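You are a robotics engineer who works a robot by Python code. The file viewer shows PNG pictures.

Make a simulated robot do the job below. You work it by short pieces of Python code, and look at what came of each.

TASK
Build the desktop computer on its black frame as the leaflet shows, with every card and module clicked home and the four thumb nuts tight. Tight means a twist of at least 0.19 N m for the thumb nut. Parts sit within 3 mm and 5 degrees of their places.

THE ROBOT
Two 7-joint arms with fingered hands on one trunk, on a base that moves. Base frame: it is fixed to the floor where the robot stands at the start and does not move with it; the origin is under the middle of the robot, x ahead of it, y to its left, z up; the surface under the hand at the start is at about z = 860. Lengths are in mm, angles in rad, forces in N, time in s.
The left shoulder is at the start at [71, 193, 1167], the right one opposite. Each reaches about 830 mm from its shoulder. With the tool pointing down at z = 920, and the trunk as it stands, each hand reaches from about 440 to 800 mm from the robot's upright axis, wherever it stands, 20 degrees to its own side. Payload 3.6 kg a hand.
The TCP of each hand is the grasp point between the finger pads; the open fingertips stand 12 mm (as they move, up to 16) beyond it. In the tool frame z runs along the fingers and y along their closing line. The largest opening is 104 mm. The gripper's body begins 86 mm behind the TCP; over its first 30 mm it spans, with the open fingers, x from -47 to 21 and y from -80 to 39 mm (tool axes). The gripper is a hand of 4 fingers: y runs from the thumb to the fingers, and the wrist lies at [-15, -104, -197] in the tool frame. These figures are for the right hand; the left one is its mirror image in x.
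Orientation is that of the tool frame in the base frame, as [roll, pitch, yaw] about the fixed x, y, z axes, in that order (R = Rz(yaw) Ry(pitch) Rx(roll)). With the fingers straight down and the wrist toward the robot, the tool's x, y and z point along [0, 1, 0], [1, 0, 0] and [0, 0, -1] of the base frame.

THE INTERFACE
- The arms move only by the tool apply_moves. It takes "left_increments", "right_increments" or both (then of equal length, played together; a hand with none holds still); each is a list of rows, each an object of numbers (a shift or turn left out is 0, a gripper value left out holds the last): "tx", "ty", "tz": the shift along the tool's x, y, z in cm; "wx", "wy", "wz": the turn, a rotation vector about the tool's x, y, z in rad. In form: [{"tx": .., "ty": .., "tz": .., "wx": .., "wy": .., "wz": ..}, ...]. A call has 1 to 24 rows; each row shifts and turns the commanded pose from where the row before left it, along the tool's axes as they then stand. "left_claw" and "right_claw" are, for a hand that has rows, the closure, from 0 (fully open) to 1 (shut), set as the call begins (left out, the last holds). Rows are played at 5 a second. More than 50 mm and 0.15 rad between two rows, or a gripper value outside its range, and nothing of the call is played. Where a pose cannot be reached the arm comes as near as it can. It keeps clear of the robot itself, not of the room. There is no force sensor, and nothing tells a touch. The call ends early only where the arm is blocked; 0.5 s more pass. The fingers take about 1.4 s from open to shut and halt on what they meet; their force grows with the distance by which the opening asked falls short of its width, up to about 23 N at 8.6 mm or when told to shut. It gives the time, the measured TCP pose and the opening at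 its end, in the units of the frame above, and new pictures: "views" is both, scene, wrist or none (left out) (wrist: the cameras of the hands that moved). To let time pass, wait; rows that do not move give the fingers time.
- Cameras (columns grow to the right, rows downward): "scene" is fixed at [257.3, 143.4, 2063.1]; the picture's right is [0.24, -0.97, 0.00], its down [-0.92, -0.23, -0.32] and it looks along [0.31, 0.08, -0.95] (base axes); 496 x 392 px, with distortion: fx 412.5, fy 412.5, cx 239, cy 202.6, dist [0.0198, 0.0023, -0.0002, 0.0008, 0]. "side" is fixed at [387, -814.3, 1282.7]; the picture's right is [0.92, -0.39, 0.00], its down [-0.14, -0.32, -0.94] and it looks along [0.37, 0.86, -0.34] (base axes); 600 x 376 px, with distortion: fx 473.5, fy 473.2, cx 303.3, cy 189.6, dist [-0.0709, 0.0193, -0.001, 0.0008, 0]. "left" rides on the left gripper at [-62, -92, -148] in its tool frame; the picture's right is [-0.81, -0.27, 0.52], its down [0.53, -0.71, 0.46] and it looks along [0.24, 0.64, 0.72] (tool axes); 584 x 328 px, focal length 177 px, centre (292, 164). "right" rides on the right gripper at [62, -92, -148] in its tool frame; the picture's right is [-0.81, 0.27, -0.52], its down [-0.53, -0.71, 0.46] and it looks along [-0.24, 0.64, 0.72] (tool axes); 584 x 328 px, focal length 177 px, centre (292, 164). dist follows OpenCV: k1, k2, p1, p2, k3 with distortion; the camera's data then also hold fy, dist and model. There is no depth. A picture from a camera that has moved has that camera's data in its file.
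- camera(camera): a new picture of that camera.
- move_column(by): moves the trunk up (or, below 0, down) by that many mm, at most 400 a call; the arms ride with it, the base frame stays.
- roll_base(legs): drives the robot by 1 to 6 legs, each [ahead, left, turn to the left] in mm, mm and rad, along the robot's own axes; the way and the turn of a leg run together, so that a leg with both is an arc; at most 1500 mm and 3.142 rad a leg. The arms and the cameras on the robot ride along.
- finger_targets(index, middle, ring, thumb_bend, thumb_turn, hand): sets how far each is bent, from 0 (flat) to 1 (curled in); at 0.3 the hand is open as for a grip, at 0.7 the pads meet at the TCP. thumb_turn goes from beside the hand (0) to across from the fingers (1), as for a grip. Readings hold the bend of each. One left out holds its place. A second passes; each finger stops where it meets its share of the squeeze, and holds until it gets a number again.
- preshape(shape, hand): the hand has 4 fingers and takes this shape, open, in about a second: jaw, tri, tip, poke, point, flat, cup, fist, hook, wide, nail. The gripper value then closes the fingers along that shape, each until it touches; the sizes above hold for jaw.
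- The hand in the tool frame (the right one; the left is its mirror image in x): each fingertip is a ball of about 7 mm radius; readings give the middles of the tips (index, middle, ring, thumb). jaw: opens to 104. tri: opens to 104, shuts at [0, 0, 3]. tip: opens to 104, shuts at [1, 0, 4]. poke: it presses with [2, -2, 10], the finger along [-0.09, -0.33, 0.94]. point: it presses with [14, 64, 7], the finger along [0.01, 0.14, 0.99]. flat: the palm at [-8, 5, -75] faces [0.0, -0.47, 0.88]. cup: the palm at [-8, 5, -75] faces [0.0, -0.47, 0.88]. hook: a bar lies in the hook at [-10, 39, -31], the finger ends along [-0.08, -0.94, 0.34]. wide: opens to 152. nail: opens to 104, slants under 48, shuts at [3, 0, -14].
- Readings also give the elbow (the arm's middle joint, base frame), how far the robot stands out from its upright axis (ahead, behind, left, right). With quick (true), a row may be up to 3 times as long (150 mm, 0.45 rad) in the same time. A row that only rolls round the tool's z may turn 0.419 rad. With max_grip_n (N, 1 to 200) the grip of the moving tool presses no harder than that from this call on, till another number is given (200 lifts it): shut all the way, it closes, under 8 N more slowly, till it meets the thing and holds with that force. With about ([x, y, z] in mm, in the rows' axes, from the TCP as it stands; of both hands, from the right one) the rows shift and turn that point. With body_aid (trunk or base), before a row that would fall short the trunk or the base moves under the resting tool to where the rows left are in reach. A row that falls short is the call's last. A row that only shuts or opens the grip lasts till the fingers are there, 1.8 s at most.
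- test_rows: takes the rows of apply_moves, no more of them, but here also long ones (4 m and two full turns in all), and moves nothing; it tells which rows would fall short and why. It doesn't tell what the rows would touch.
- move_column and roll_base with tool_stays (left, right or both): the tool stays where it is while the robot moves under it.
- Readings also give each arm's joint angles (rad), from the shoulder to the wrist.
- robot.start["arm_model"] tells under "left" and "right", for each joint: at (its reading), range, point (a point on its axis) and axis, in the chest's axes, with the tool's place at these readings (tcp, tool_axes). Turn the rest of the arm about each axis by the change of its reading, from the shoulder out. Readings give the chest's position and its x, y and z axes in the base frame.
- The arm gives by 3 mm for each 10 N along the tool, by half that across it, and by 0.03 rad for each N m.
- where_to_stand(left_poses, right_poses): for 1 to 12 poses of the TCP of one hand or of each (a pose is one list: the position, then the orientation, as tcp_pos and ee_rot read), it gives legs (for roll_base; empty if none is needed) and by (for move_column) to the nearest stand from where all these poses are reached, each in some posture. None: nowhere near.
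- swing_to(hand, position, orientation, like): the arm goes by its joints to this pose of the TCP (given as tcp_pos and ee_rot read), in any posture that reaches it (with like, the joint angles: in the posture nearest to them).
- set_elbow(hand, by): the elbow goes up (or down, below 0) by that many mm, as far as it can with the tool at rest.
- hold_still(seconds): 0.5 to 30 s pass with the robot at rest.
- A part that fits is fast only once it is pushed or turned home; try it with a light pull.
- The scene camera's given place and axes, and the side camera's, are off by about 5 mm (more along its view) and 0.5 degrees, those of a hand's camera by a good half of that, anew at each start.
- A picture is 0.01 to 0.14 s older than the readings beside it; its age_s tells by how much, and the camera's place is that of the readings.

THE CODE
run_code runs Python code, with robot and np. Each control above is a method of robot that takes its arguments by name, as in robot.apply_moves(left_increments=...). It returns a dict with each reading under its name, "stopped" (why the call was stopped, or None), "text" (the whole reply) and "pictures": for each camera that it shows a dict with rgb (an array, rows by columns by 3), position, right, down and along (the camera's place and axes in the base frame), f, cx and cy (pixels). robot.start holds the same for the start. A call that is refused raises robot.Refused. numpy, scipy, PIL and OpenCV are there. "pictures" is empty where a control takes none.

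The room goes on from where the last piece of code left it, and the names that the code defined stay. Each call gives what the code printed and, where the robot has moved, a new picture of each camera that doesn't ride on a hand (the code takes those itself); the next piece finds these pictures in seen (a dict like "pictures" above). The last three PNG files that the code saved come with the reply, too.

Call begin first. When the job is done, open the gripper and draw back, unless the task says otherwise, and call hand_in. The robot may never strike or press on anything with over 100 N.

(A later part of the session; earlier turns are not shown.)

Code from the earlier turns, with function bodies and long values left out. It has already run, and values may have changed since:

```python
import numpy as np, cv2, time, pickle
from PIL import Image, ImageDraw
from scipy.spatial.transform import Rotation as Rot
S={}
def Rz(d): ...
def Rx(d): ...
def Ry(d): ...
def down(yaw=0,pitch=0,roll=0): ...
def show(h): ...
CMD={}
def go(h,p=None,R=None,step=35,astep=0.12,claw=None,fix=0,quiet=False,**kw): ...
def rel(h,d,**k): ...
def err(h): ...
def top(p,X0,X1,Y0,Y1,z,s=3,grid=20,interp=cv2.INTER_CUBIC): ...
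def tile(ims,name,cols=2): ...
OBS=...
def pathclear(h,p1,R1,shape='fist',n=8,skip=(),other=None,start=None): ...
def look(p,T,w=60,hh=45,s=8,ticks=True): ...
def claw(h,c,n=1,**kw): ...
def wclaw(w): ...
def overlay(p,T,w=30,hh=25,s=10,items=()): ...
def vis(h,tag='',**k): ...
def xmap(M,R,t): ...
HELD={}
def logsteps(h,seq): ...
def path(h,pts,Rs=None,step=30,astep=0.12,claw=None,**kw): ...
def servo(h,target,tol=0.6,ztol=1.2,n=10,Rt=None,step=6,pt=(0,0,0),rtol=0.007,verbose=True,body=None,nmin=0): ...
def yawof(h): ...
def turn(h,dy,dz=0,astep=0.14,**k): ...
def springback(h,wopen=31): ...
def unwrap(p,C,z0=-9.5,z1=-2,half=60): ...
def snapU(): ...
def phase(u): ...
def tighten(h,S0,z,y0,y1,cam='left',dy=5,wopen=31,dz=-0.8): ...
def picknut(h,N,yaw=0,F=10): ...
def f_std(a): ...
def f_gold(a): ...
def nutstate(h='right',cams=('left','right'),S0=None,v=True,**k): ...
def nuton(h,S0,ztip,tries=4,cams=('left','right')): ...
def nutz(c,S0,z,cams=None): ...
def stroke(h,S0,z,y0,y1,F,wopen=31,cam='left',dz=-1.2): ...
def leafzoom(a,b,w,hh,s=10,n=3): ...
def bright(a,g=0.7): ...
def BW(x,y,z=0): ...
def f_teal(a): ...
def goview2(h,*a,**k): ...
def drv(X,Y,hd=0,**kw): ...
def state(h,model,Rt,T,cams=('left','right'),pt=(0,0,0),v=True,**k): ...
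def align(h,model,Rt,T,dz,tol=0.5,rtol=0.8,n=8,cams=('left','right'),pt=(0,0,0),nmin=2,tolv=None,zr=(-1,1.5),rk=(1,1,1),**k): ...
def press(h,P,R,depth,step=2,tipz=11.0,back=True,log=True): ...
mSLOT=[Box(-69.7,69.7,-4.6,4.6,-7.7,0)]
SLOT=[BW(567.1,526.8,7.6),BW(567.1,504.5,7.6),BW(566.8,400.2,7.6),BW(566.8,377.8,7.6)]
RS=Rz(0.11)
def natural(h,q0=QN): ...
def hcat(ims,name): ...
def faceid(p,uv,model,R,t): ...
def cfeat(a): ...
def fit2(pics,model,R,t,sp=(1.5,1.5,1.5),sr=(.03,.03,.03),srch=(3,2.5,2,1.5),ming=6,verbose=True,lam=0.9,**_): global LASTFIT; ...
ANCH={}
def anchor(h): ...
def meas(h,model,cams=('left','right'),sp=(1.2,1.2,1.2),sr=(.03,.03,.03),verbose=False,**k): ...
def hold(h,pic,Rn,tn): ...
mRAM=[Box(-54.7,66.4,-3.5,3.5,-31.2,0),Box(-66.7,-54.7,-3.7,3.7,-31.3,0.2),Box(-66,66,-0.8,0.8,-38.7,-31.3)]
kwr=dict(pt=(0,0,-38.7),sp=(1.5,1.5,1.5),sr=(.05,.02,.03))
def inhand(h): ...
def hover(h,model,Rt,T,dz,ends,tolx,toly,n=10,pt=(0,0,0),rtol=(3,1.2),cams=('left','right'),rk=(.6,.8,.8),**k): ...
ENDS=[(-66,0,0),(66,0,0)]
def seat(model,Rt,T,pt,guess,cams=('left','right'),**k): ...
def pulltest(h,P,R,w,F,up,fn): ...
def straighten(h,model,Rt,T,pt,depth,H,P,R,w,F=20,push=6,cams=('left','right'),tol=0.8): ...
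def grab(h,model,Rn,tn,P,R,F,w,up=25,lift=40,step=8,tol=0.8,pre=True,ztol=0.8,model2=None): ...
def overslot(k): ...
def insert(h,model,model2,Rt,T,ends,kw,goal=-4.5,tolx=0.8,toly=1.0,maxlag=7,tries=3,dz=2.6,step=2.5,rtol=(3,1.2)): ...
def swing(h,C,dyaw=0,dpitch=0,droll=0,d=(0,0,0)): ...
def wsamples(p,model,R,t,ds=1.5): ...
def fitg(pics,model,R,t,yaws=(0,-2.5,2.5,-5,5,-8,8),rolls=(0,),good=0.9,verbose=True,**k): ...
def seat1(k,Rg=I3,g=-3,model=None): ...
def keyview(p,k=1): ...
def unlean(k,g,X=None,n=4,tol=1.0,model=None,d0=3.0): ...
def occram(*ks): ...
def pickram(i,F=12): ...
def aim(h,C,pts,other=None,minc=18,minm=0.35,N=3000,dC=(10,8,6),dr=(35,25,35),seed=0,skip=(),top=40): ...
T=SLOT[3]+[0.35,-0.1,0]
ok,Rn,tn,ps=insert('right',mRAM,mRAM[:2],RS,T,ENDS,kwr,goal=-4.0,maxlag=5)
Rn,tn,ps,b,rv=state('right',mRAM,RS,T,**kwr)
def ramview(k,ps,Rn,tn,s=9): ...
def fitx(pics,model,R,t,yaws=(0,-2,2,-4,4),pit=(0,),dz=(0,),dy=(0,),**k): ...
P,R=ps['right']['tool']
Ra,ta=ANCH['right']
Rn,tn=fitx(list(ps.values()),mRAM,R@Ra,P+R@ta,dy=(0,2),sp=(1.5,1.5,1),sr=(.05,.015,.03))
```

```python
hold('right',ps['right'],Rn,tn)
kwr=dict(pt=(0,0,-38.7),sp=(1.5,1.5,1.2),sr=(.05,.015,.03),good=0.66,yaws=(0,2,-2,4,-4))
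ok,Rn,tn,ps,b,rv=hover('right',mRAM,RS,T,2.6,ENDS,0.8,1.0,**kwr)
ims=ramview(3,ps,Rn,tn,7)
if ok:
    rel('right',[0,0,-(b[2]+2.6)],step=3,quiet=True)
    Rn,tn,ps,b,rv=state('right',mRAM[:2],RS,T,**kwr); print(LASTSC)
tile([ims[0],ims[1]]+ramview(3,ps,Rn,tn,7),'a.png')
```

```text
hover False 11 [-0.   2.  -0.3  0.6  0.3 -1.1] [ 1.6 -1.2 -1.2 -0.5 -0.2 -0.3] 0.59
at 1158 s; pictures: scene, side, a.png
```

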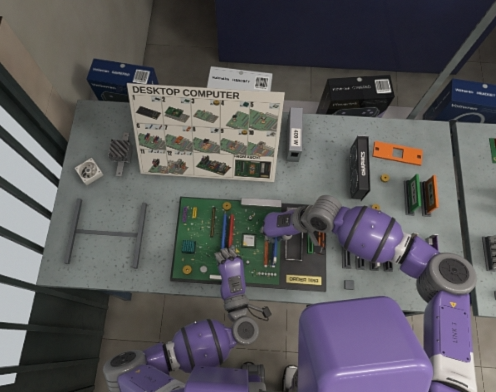

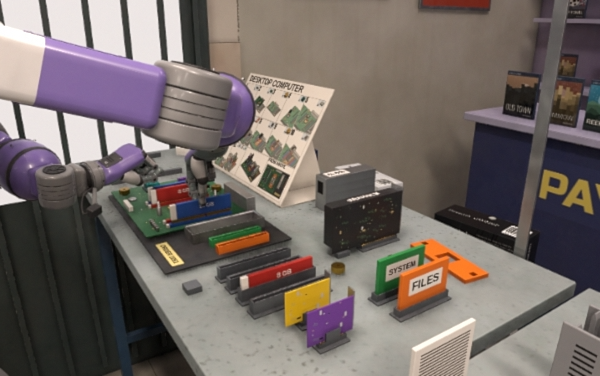

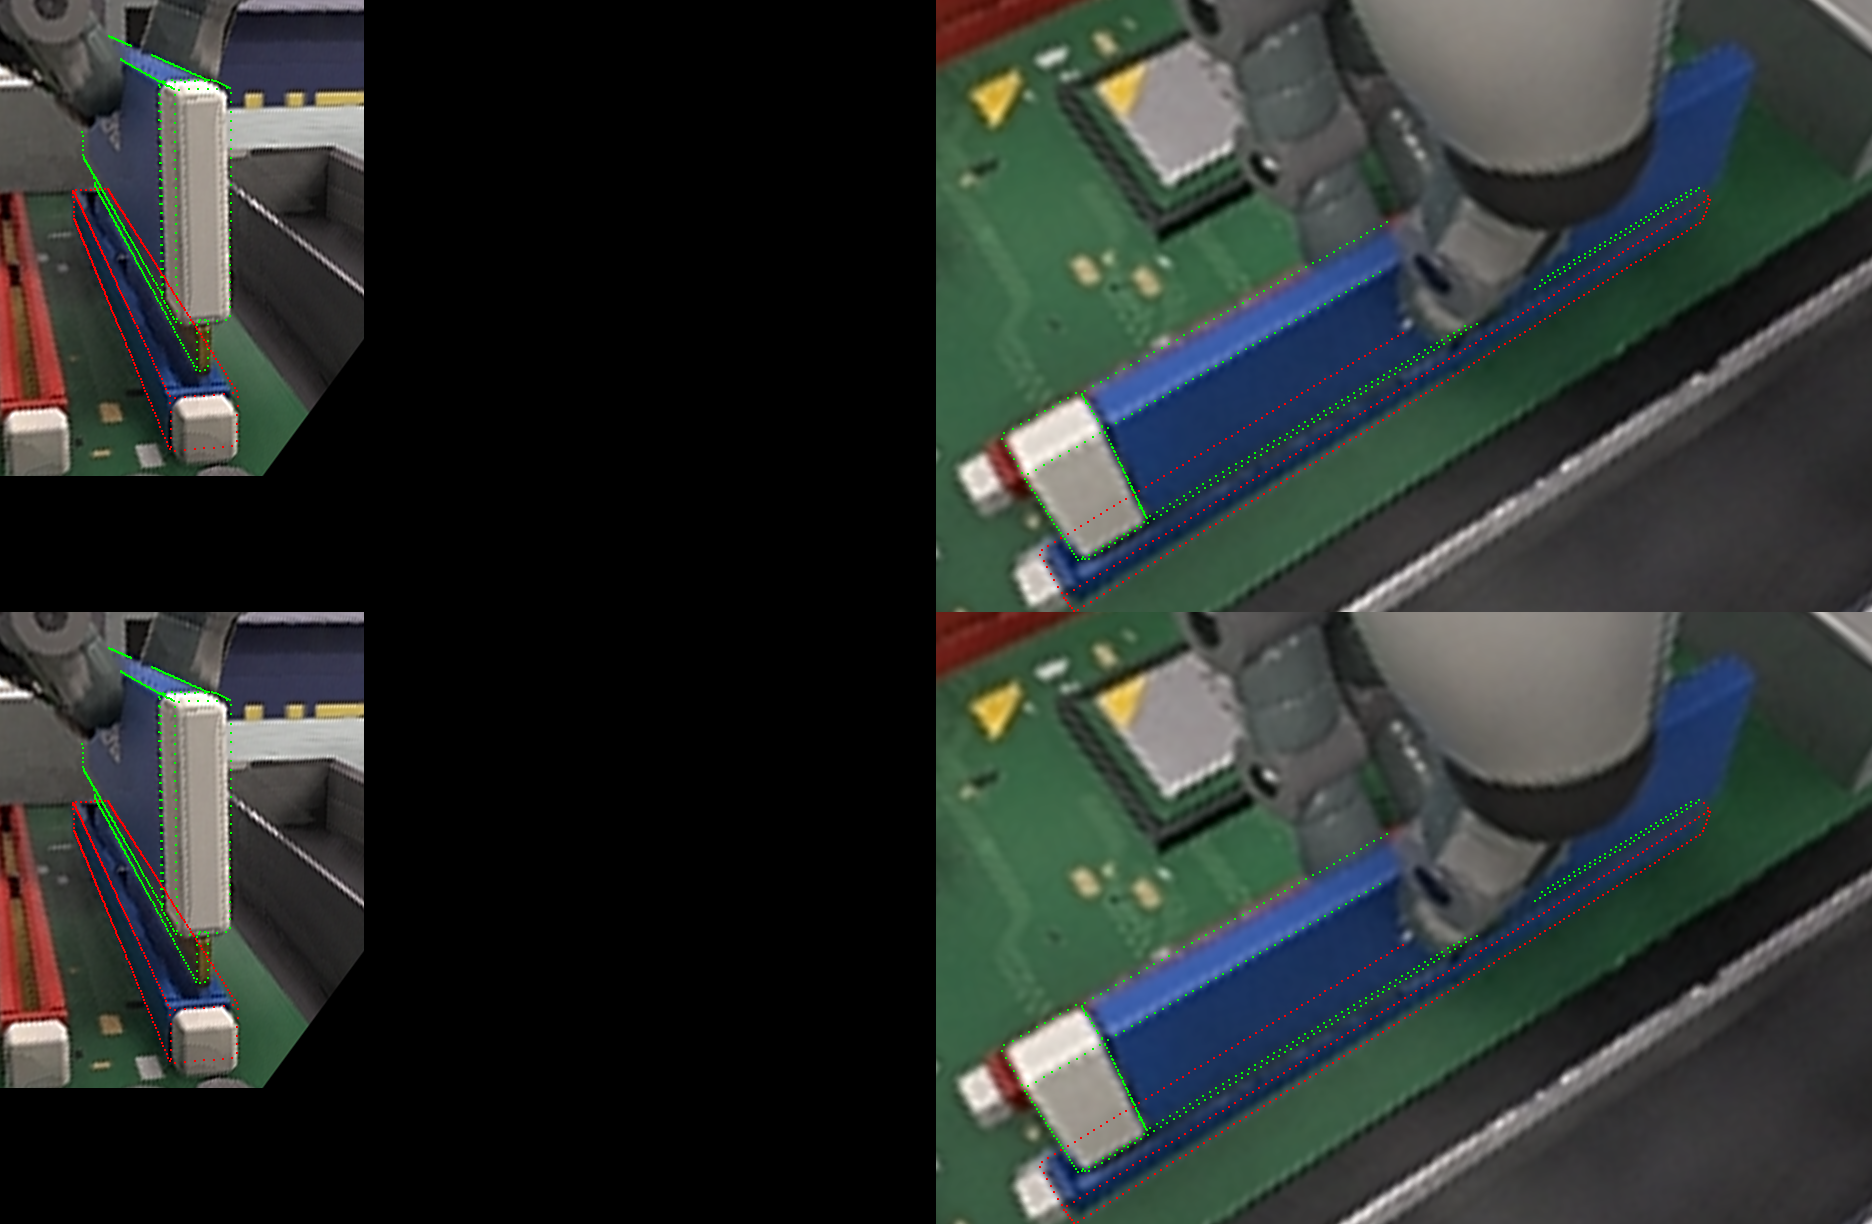

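```python
def tryin(h,model,model2,Rt,T,ends,kw,dz=3.0,din=2.6,tries=6,n0=3,rk=(.6,.7,.7),ok=-0.9,offs=None,lim=(2.5,2.5)):
    "aim by the mean offset, dip in, lift again on a miss"
    pt=np.array(kw['pt'],float); offs=[] if offs is None else offs; rots=[]; dips=0
    for i in range(n0+2*tries+6):
        Rn,tn,ps,b,rv=state(h,model,Rt,T,v=False,**kw); a=HELD[h][1]+HELD[h][0]@pt
        good=LASTSC>0.5
        if good:
            if np.linalg.norm(b-[0,0,dz])>7: offs.clear(); rots.clear()
            offs.append(b+T-CMD[h][0]-CMD[h][1]@a); rots.append(Rot.from_matrix(CMD[h][1].T@Rn))
        print(' hov',b.round(1),rv.round(1),round(LASTSC,2),'w',S[h+'_width'])
        if not offs: return False,Rn,tn,ps
        Rc=Rt@Rot.concatenate(rots[-3:]).mean().as_matrix().T; om=np.mean(offs[-7:],0); pc=T-om-Rc@a
        if len(offs)<n0 or not good or abs(b[0])>lim[0] or abs(b[1])>lim[1] or abs(rv[2])>1.5:
            path(h,[np.r_[pc[:2],max(pc[2]+dz+2,min(CMD[h][0][2],pc[2]+dz+8))],pc+[0,0,dz]],[Rc,Rc],step=8); continue
        path(h,[pc+[0,0,dz],pc-[0,0,din]],[Rc,Rc],step=3); dips+=1; H0=HELD[h]
        Rn,tn,ps,b,rv=state(h,model2,Rt,T,v=False,**kw); E=np.array([b+(Rn-Rt)@np.array(e,float) for e in ends]); print(' DIP',b.round(1),rv.round(1),round(LASTSC,2),'ends y',E[:,1].round(1),'z',E[:,2].round(1))
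        if b[2]<ok and np.abs(E[:,1]).max()<1.6 and E[:,2].max()<0.2: return True,Rn,tn,ps
        if dips>=tries: break
        go(h,pc+[0,0,dz],step=4,quiet=True); HELD[h]=H0
    return False,Rn,tn,ps
anchor('right')
ok,Rn,tn,ps=tryin('right',mRAM,mRAM[:2],RS,T,ENDS,kwr,tries=3)
hcat(ramview(3,ps,Rn,tn,9),'a.png')
```

```text
hov [ 1.7 -1.3  1.6] [-0.5 -0.4 -0.4] 0.54 w 1.0
 hov [0.  0.8 3.7] [0.4 0.5 0.2] 0.66 w 1.0
 hov [0.7 1.  3.1] [ 2.1 -0.2 -1. ] 0.63 w 1.0
 DIP [ 0.7 -0.9  1.1] [-2.3 -0.2  0.4] 0.68 ends y [-1.4 -0.5] z [0.9 1.3]
 hov [ 0.8 -2.5  2.4] [-1.4 -0.2 -0. ] 0.59 w 1.2
 DIP [-0.7  2.5 -0.7] [-2.3  0.7  1.5] 0.66 ends y [0.9 4.2] z [ 0.2 -1.6]
 hov [-2.1  1.7  3.3] [-0.1 -0.2 -0.2] 0.63 w 1.2
 DIP [0.1 0.8 0.2] [-1.4  0.4  0.4] 0.72 ends y [0.3 1.2] z [ 0.8 -0.3]
at 1165 s; pictures: scene, side, a.png
```

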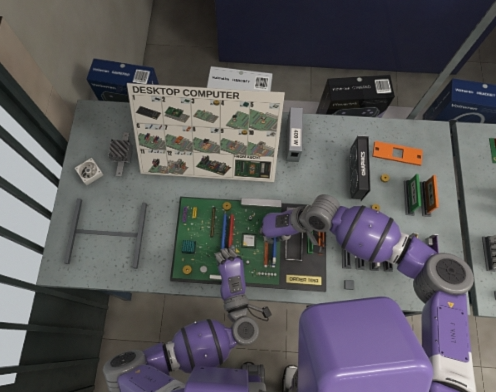

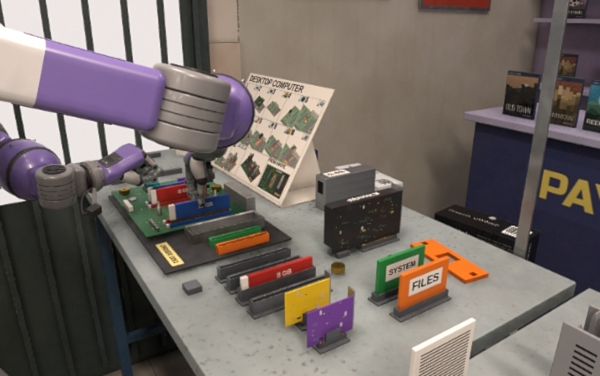

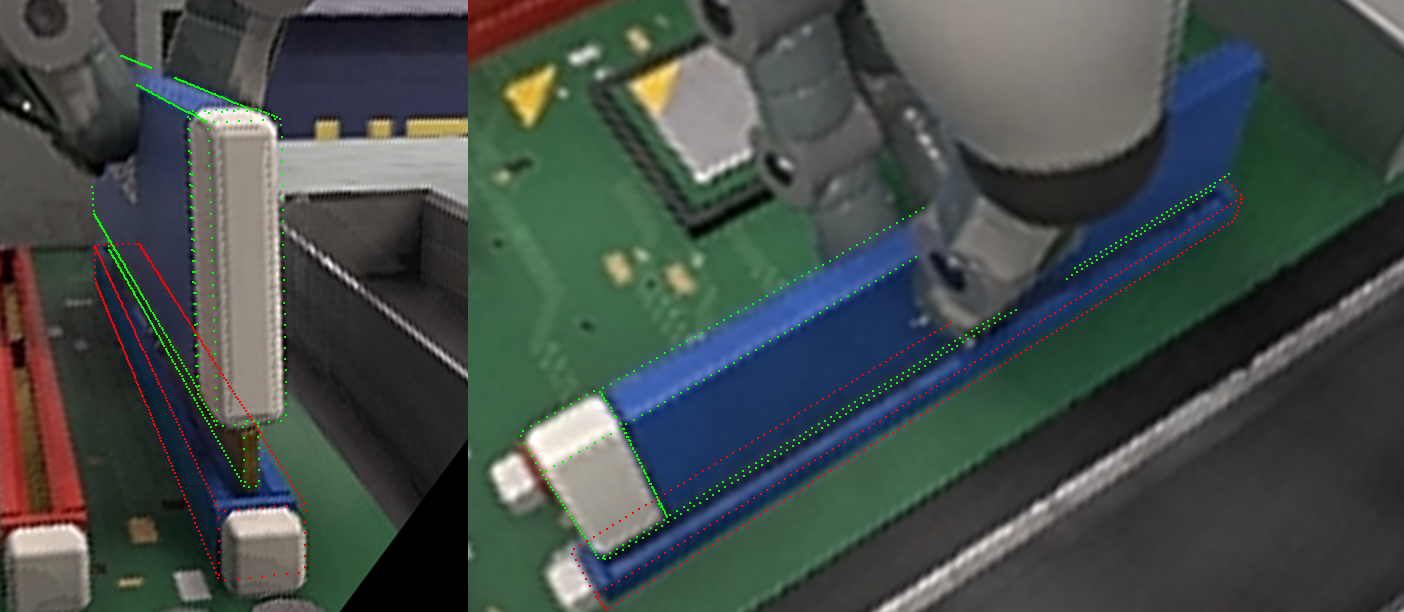

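```python
ims=[]
for i in range(2):
    rel('right',[0,-0.3,-2.2],step=3,quiet=True)
    Rn,tn,ps,b,rv=state('right',mRAM[:2],RS,T,**kwr); print(LASTSC); ims+=ramview(3,ps,Rn,tn,7)
    if abs(b[1])>1.5: break
tile(ims,'a.png')
```

```text
d [-0.1  1.1 -0. ] rot [-1.6  0.6  0.5] in tool [-0.1  0.3 -1.3] err [ 0.3 -0.9  1.2] w 1.3
0.7135416666666666
d [-0.7  2.1 -1. ] rot [-2.1  1.1  1.3] in tool [ 0.9  1.5 -0.5] err [ 1.1 -0.4  3.2] w 1.6
0.6880733944954128
at 1165 s; pictures: scene, side, a.png
```

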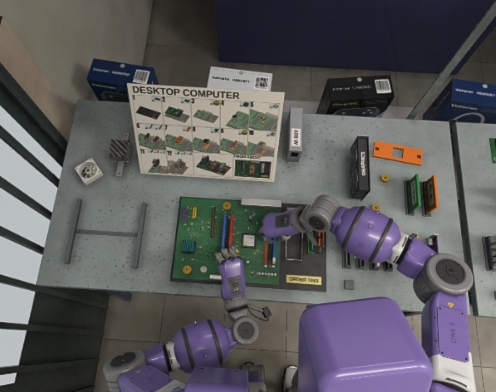

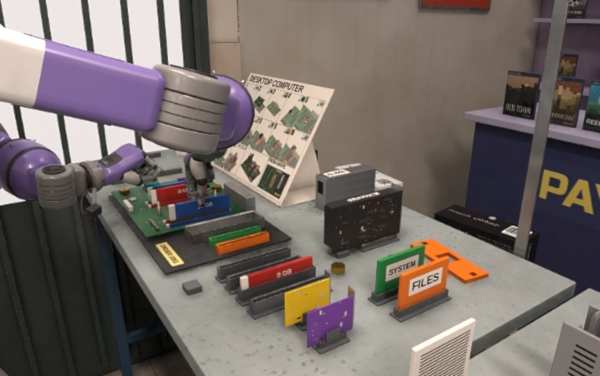

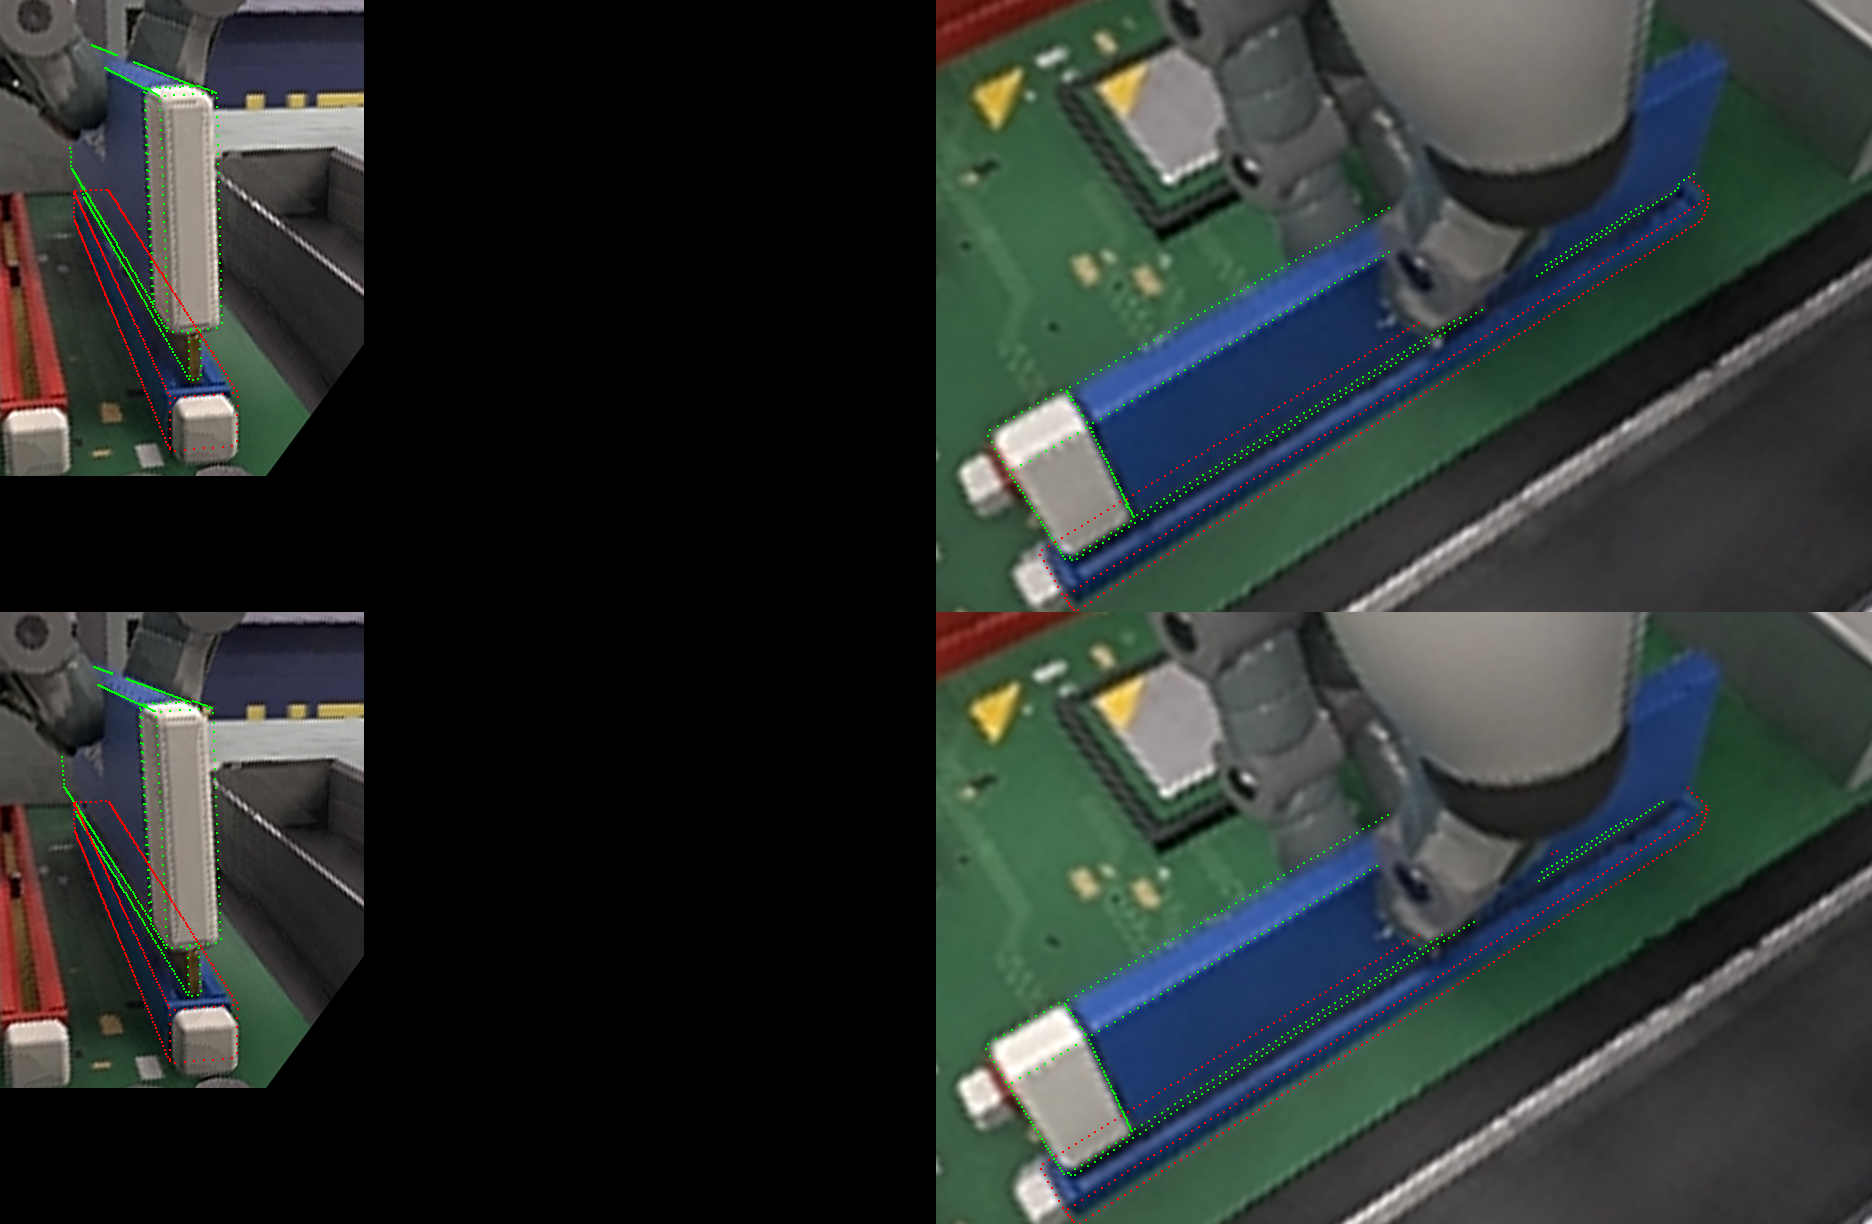

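```python
def enh(im,g=0.55):
    a=np.asarray(im).astype(float)/255; return Image.fromarray((np.clip(a**g*1.15,0,1)*255).astype(np.uint8))
p=ps['left']; print(p['position'])
A=enh(look(p,SLOT[3]+[-30,0,4],18,22,24)); B=enh(overlay(p,SLOT[3]+[-30,0,4],18,22,24,[(mRAM,RS,T+[0,0,38.7]),(mSLOT,RS,SLOT[3])]))
hcat([A,B],'a.png')
p=ps['right']
tile([enh(top(p,490,645,0,26,887.3,9,10).rotate(-90,expand=True)),enh(top(p,490,645,0,26,926,9,10).rotate(-90,expand=True))],'b.png',1)
```

```text
[375.50684238  39.32788581 940.73665048]
at 1165 s; pictures: a.png, b.png
```

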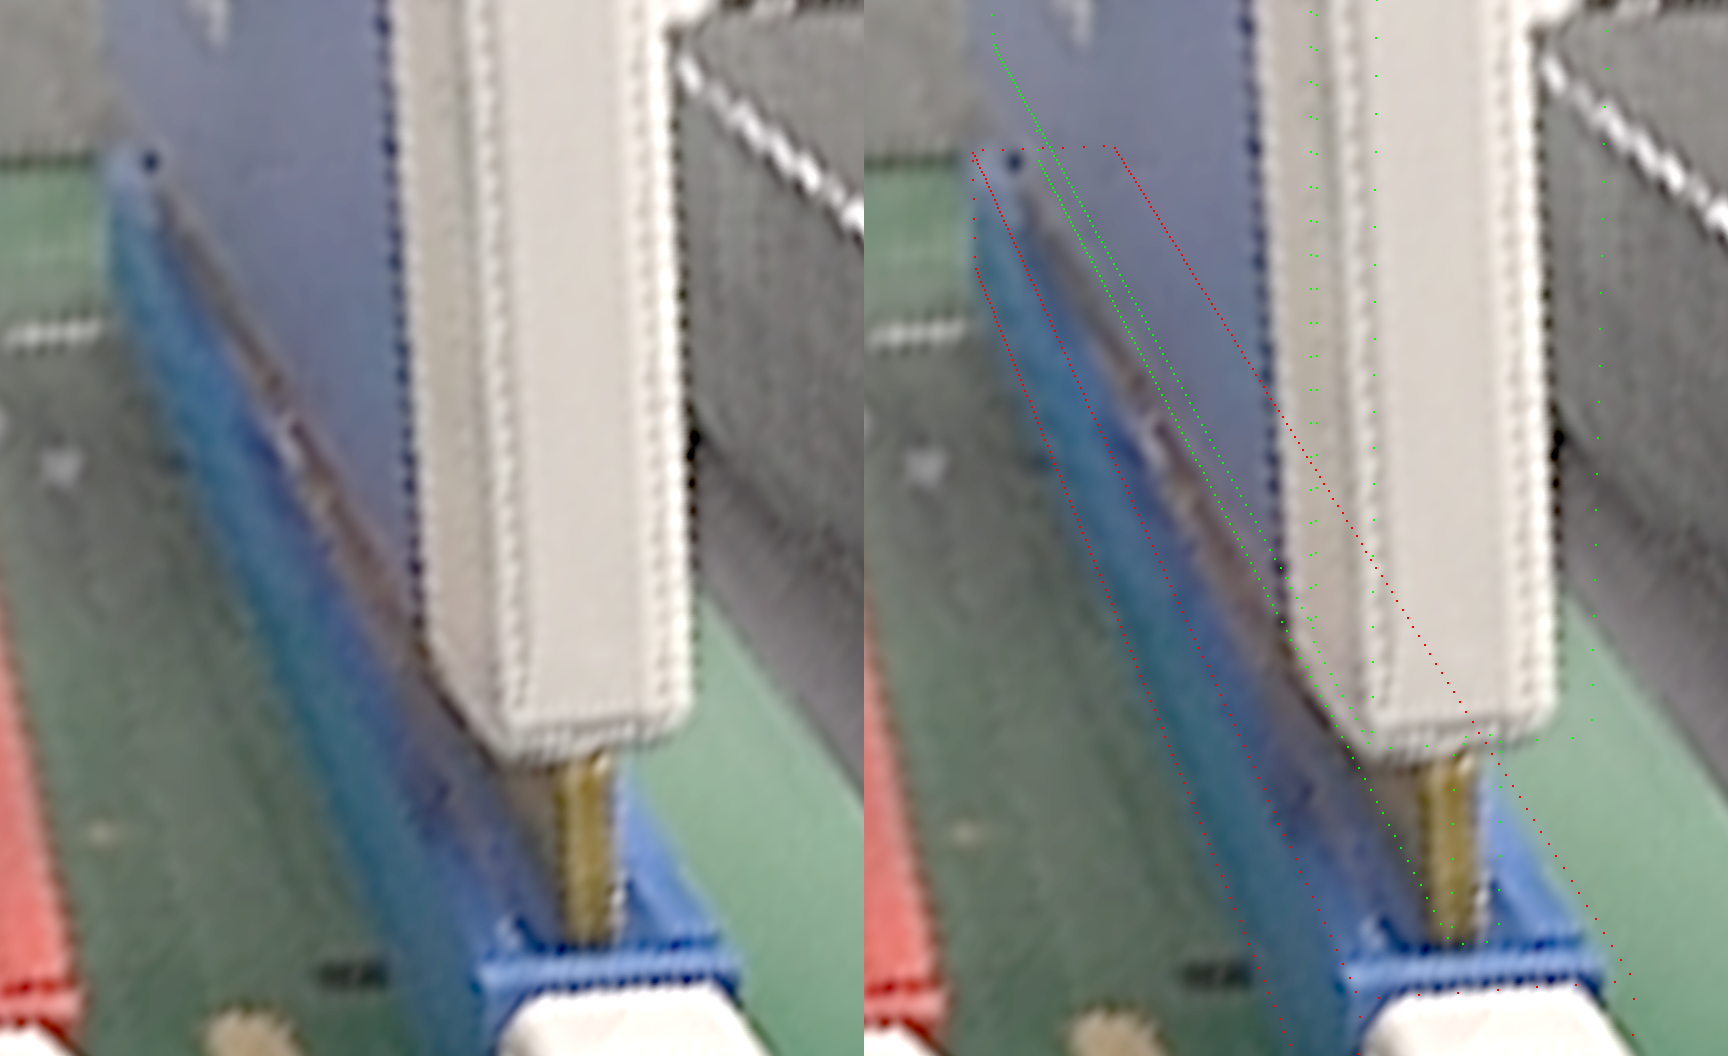

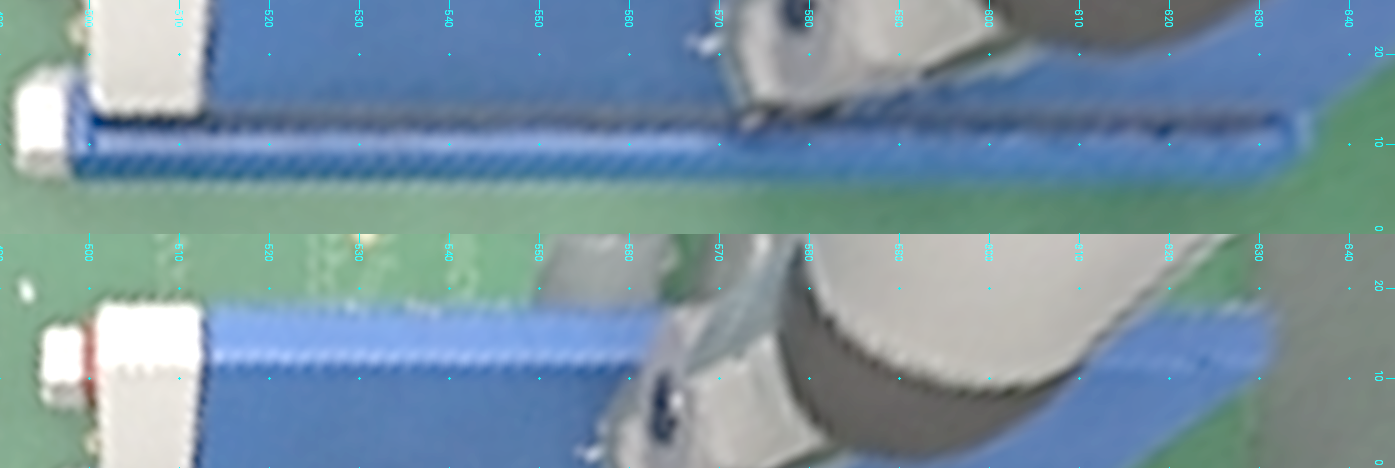

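```python
Pc,Rc=CMD['right']
go('right',Pc+[-0.3,-1.2,-1.5],Ry(-1.6)@Rc,step=3,quiet=True,max_grip_n=16,claw=1)
def seatx(k,g,rx=0,pit=(0,),dz=(0,),model=None,cams=('left','right'),sr=(.03,.015,.003),sp=(1,.4,1.5)):
    "pose of a module that stands in its groove"
    ps={c:vis(c) for c in cams}; T_=SLOT[k]+[0.35,-0.1,0]; L=[]
    for pp in pit:
        for z in dz:
            R=RS@Rx(rx)@Ry(pp); m=[dict(b,lo=b['lo']+[0,0,38.7],hi=b['hi']+[0,0,38.7]) for b in (model or mRAM[:2])]
            R2,t2=fit2(list(ps.values()),m,R,T_+[0,0,g+z],sp=sp,sr=sr,verbose=False); L.append((LASTSC,R2,t2))
    L.sort(key=lambda a:-a[0]); sc,Rn,t2=L[0]; b=t2-T_; rv=Rot.from_matrix(Rn@RS.T).as_rotvec(degrees=True); tn=t2+Rn@[0,0,38.7]
    print('seat',b.round(1),'rot',rv.round(1),'front',round(b[2]+66*np.radians(rv[1]),1),'rear',round(b[2]-66*np.radians(rv[1]),1),'top',tn.round(1),'sc',round(sc,2),'err',err('right')[:3]); return Rn,tn,ps,b
Rn,tn,ps,b=seatx(3,-2,-1,pit=(-1,0,1),dz=(1,0,-1.5,-3))
hcat([enh(i,.7) for i in ramview(3,ps,Rn,tn,9)],'a.png')
```

```text
seat [-0.4  0.3 -1.8] rot [-1.8  0.4 -0. ] front -1.4 rear -2.3 top [567.   14.  924.2] sc 0.64 err [-0.6  1.5  4.2]
at 1166 s; pictures: scene, side, a.png
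```

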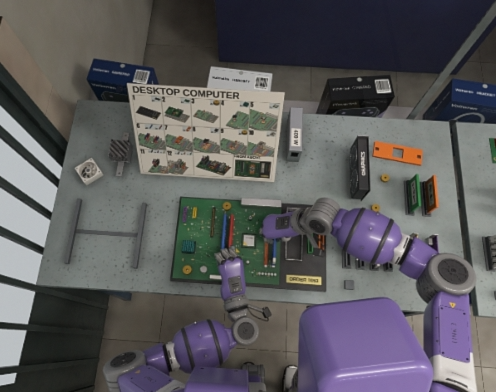

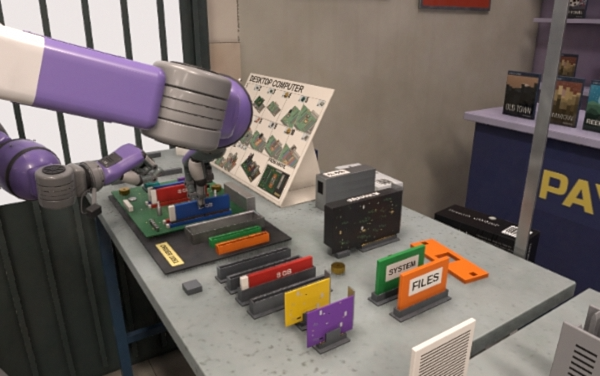

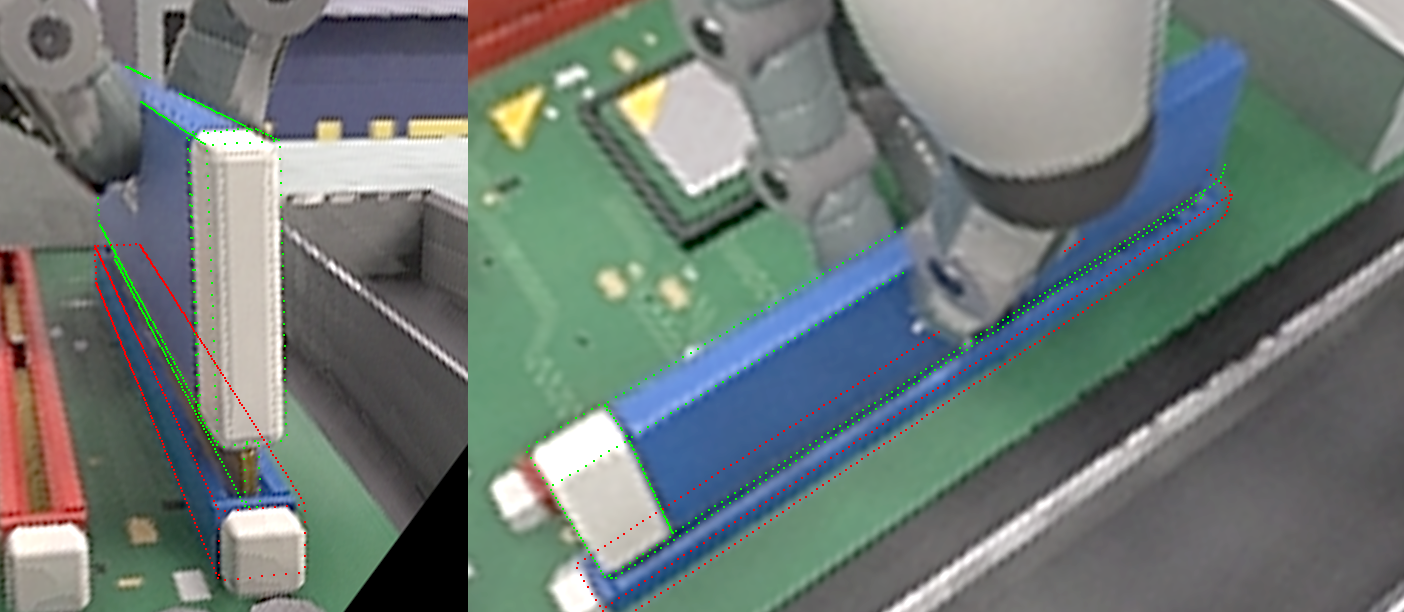

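```python
for i in range(2):
    rel('right',[0,-0.8,-2.2],step=3,quiet=True)
    Rn,tn,ps,b=seatx(3,b[2],-1,dz=(0,-1.5,-3))
    if b[2]<-4: break
rel('right',[0,0.5,err('right')[2]*.8],quiet=True)
claw('right',wclaw(16)); rel('right',[0,0,25],step=8,quiet=True)
Rn,tn,ps,b=seatx(3,b[2],-1,dz=(0,-1.5,1))
hcat([enh(i,.7) for i in ramview(3,ps,Rn,tn,9)],'a.png')
```

```text
seat [-0.4  0.1 -2.7] rot [-1.8  0.4 -0. ] front -2.2 rear -3.2 top [567.   13.9 923.3] sc 0.64 err [-0.1  2.7  5.3]
seat [-0.2  0.  -2.8] rot [ 0.9 -0.4 -0.1] front -3.2 rear -2.4 top [566.7  12.  923.2] sc 0.74 err [-0.7  0.6  6.3]
seat [-0.2  0.2 -2.7] rot [ 3.3 -0.5  0.1] front -3.3 rear -2.0 top [566.6  10.6 923.3] sc 0.8 err [ 0.5 -1.1 -2.2]
at 1170 s; pictures: scene, side, a.png
```

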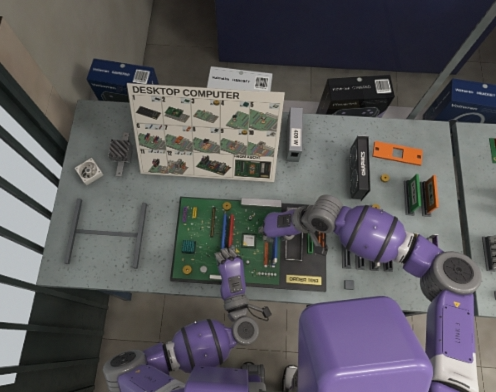

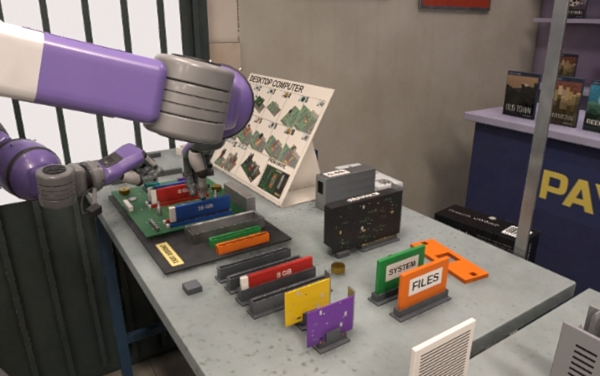

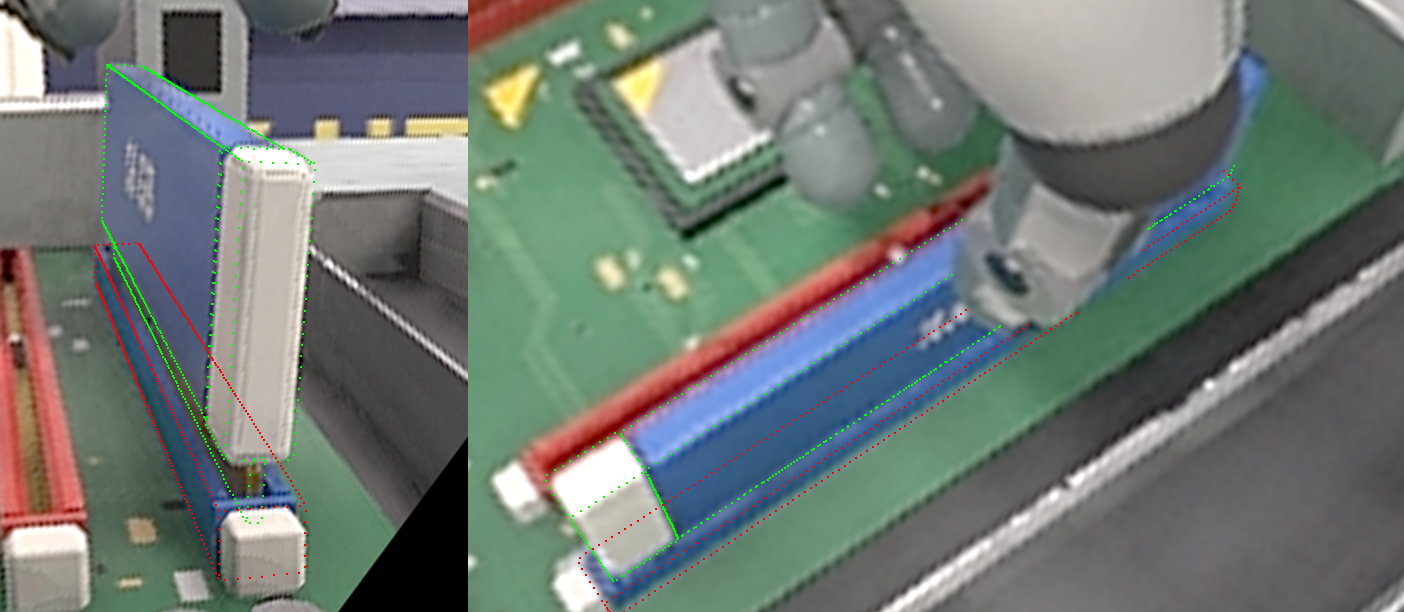

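```python
def presshome(k,Rn,tn,X=None,maxlag=10.5,tol=1.2):
    rx=Rot.from_matrix(Rn@RS.T).as_rotvec(degrees=True)[0]; g=tn[2]-38.7-887.3
    P=np.array([X or SLOT[k][0]+2,tn[1]+0.4,tn[2]]); go('right',np.r_[CMD['right'][0][:2],max(CMD['right'][0][2],948)],quiet=True); go('right',P+[0,0,26],down(90),quiet=True)
    press('right',P,down(90),[2.5],back=False,log=False)
    for i in range(9):
        Rn,tn,ps,b=seatx(k,g,rx,dz=(0,-1.5,-3) if g>-5.3 else (0,)); g=b[2]; rx=Rot.from_matrix(Rn@RS.T).as_rotvec(degrees=True)[0]; lag=tn[2]+11-CMD['right'][0][2]
        if lag>maxlag and (abs(rx)<2 or lag>maxlag+2): break
        rel('right',[0,np.clip(np.radians(rx)*30,-2,2) if abs(rx)>tol else 0,-2.5 if abs(rx)<3 else -.5],step=2,quiet=True)
    rel('right',[0,0,lag+14],step=5,quiet=True)
    return seatx(k,g,rx)
claw('right',1,max_grip_n=8)
Rn,tn,ps,b=presshome(3,Rn,tn)
hcat([enh(i,.7) for i in ramview(3,ps,Rn,tn,9)],'a.png')
```

```text
seat [-0.   0.4 -2.6] rot [ 3.9 -0.7  0.1] front -3.4 rear -1.8 top [566.6  10.3 923.3] sc 0.72 err [0.5 1.5 2. ]
seat [-0.3  0.3 -2.8] rot [ 3.6 -0.4  0.1] front -3.3 rear -2.3 top [566.5  10.5 923.1] sc 0.74 err [-0.5  0.4  2.5]
seat [-0.3  0.4 -3.2] rot [ 1.  -0.2  0.1] front -3.4 rear -2.9 top [566.7  12.3 922.8] sc 0.68 err [0.  1.2 2.7]
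seat [-0.3  0.2 -3.2] rot [ 0.3 -0.3  0.1] front -3.5 rear -2.8 top [566.6  12.5 922.8] sc 0.71 err [0.  1.6 4.9]
seat [-0.   0.6 -4.8] rot [0.8 0.8 0.1] front -3.9 rear -5.7 top [567.6  12.6 921.2] sc 0.73 err [1.1 0.7 5.1]
seat [-0.2  0.5 -5.7] rot [-0.9  0.3  0.1] front -5.3 rear -6.0 top [567.2  13.7 920.3] sc 0.72 err [-0.5  3.5  6.7]
seat [-0.2  0.3 -6.3] rot [-0.9  0.1  0.1] front -6.2 rear -6.4 top [567.   13.5 919.7] sc 0.66 err [-0.6  3.2  8.8]
seat [-0.2  0.3 -6.3] rot [-1.1  0.1  0.1] front -6.2 rear -6.4 top [567.   13.6 919.7] sc 0.68 err [ 1.2  2.4 11.7]
seat [-0.2  0.4 -6.1] rot [-0.2  0.1  0.2] front -6.0 rear -6.2 top [567.   13.1 919.9] sc 0.68 err [0.6 0.3 1. ]
at 1183 s; pictures: scene, side, a.png
```

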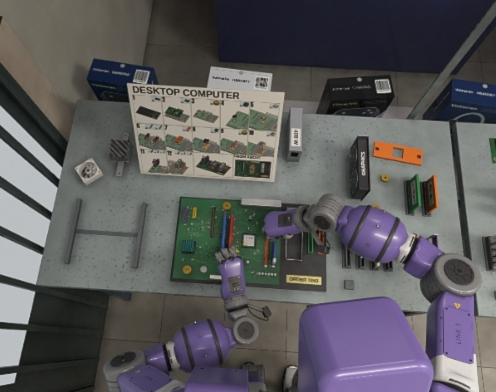

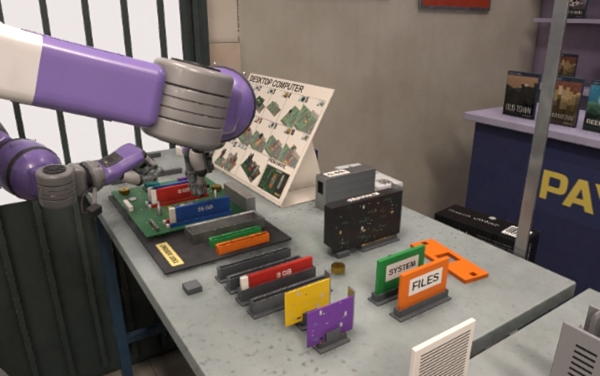

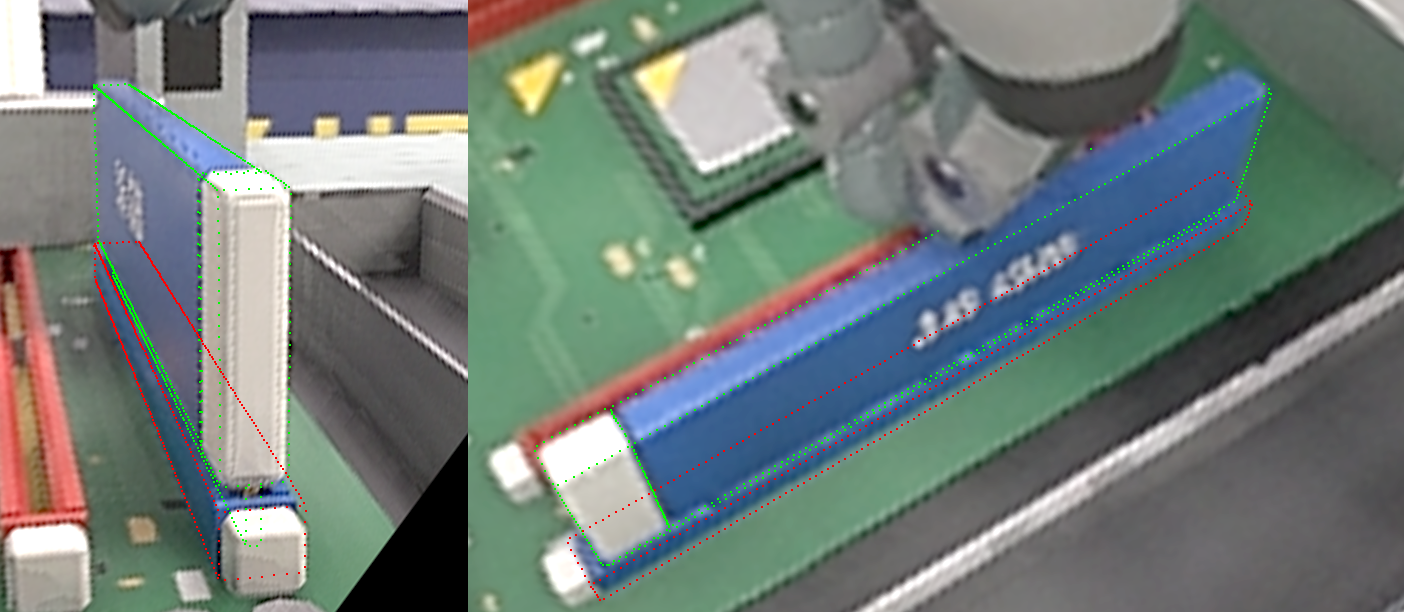

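```python
OBS['ramR']=(498,635,7,40,880,921); occram(0,1,3)
go('right',np.r_[CMD['right'][0][:2],990],quiet=True)
Pl=CMD['left'][0]+[0,20,4]; print(pathclear('left',Pl,CMD['left'][1]))
go('left',Pl,quiet=True)
Rn,tn,p=pickram(2); print(inhand('right'))
Rn,tn,ps=overslot(2)
hcat([overlay(ps['left'],SLOT[2]+[-55,0,24],40,40,6,[(mRAM,Rn,tn),(mSLOT,RS,SLOT[2])]),overlay(ps['right'],SLOT[2]+[0,0,28],80,48,5,[(mRAM,Rn,tn),(mSLOT,RS,SLOT[2])])],'a.png')
```

```text
((24.9, 'ramL'), np.float64(0.35), np.float64(0.0))
servo 5 [-1.4  0.7  0.7] [-0.4  2.1  0.5] [ 0.2 -1.3 -1. ] rot [ 0. -2.  0.]
w 3.5 [  7.9   6.9   4.8  -8.6   7.5   4.3   0.1 -10.8   1.9]
fit [ 579.93 -282.36  903.8 ] rot [ 0.2 -0.   0. ] n [148] inl 0.95
fit [ 580.05 -283.09  959.49] rot [-0.8  0.3  0.3] score 0.77 inl 0.82 start 0
in tool [-1.5 -0.8 -0.7] w 3.6
[-1.5 -0.8 -0.7  0.3  0.6 -0.8]
fit [566.21  34.3  944.4 ] rot [-0.5  0.6 -0.3] score 0.71 inl 0.76 start 0
[-1.1 -1.3 -0.8 -0.3  0.6 -0.5]
at 1202 s; pictures: scene, side, a.png
```

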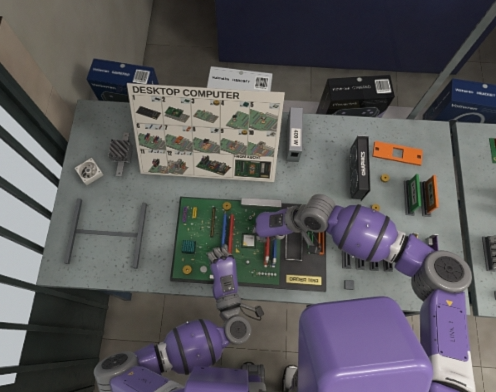

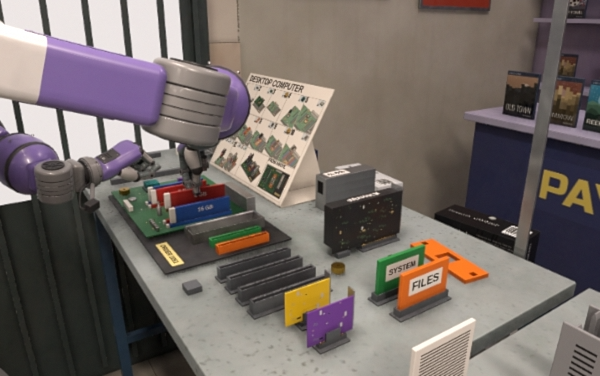

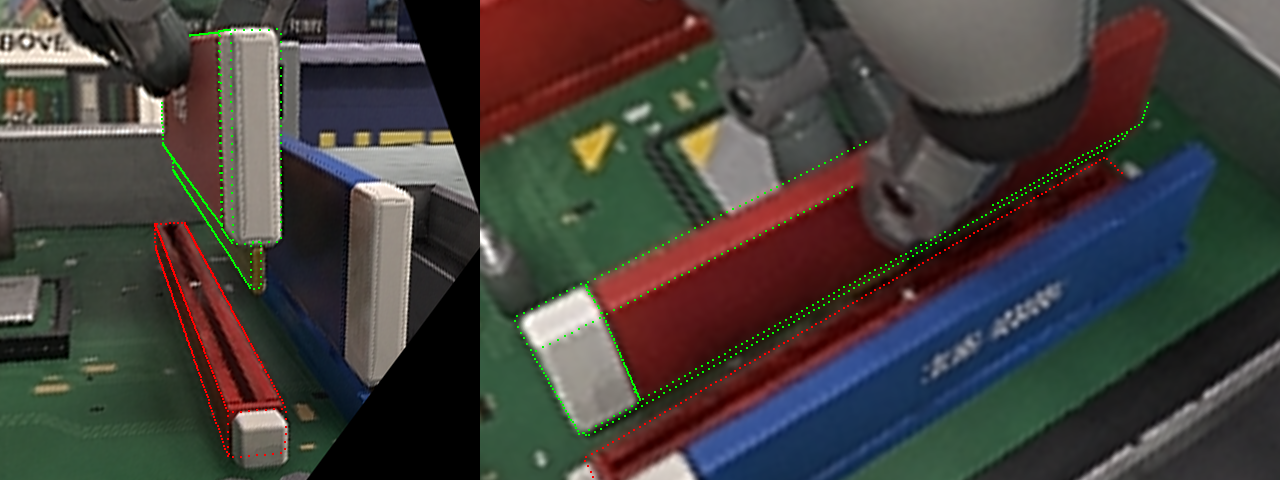

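```python
T=SLOT[2]+[0.3,0.1,0]; offs=[]
ok,Rn,tn,ps=tryin('right',mRAM,mRAM[:2],RS,T,ENDS,kwr,tries=1,din=3.5,n0=4,offs=offs)
print(ok,err('right')); seatx(2,-1,0,pit=(-1,0,1),dz=(1,0,-1.5))
hcat([enh(i,.7) for i in ramview(2,ps,Rn,tn,9)],'a.png')
```

```text
hov [-1.2 -1.1 18.3] [-0.3  0.7 -0.6] 0.7 w 3.6
 hov [ 0.4 -0.3  1.7] [ 0.5 -0.5  0.3] 0.56 w 2.9
 hov [ 0.8 -1.9  1.6] [-1.8 -0.9 -0.2] 0.58 w 2.6
 hov [ 1.3 -0.5  2.9] [-2.1 -0.5 -0.4] 0.63 w 2.6
 DIP [0.2 0.1 0.1] [-0.5 -0.3 -0.9] 0.7 ends y [ 1.1 -0.9] z [-0.2  0.5]
False [-1.1  0.8  1.6  3.8 -1.7 -2.4]
seat [-0.1  0.6 -0.5] rot [-0.9  0.2 -0.2] front -0.3 rear -0.7 top [567.   36.2 925.5] sc 0.66 err [-1.1  0.8  1.6]
at 1205 s; pictures: scene, side, a.png
```

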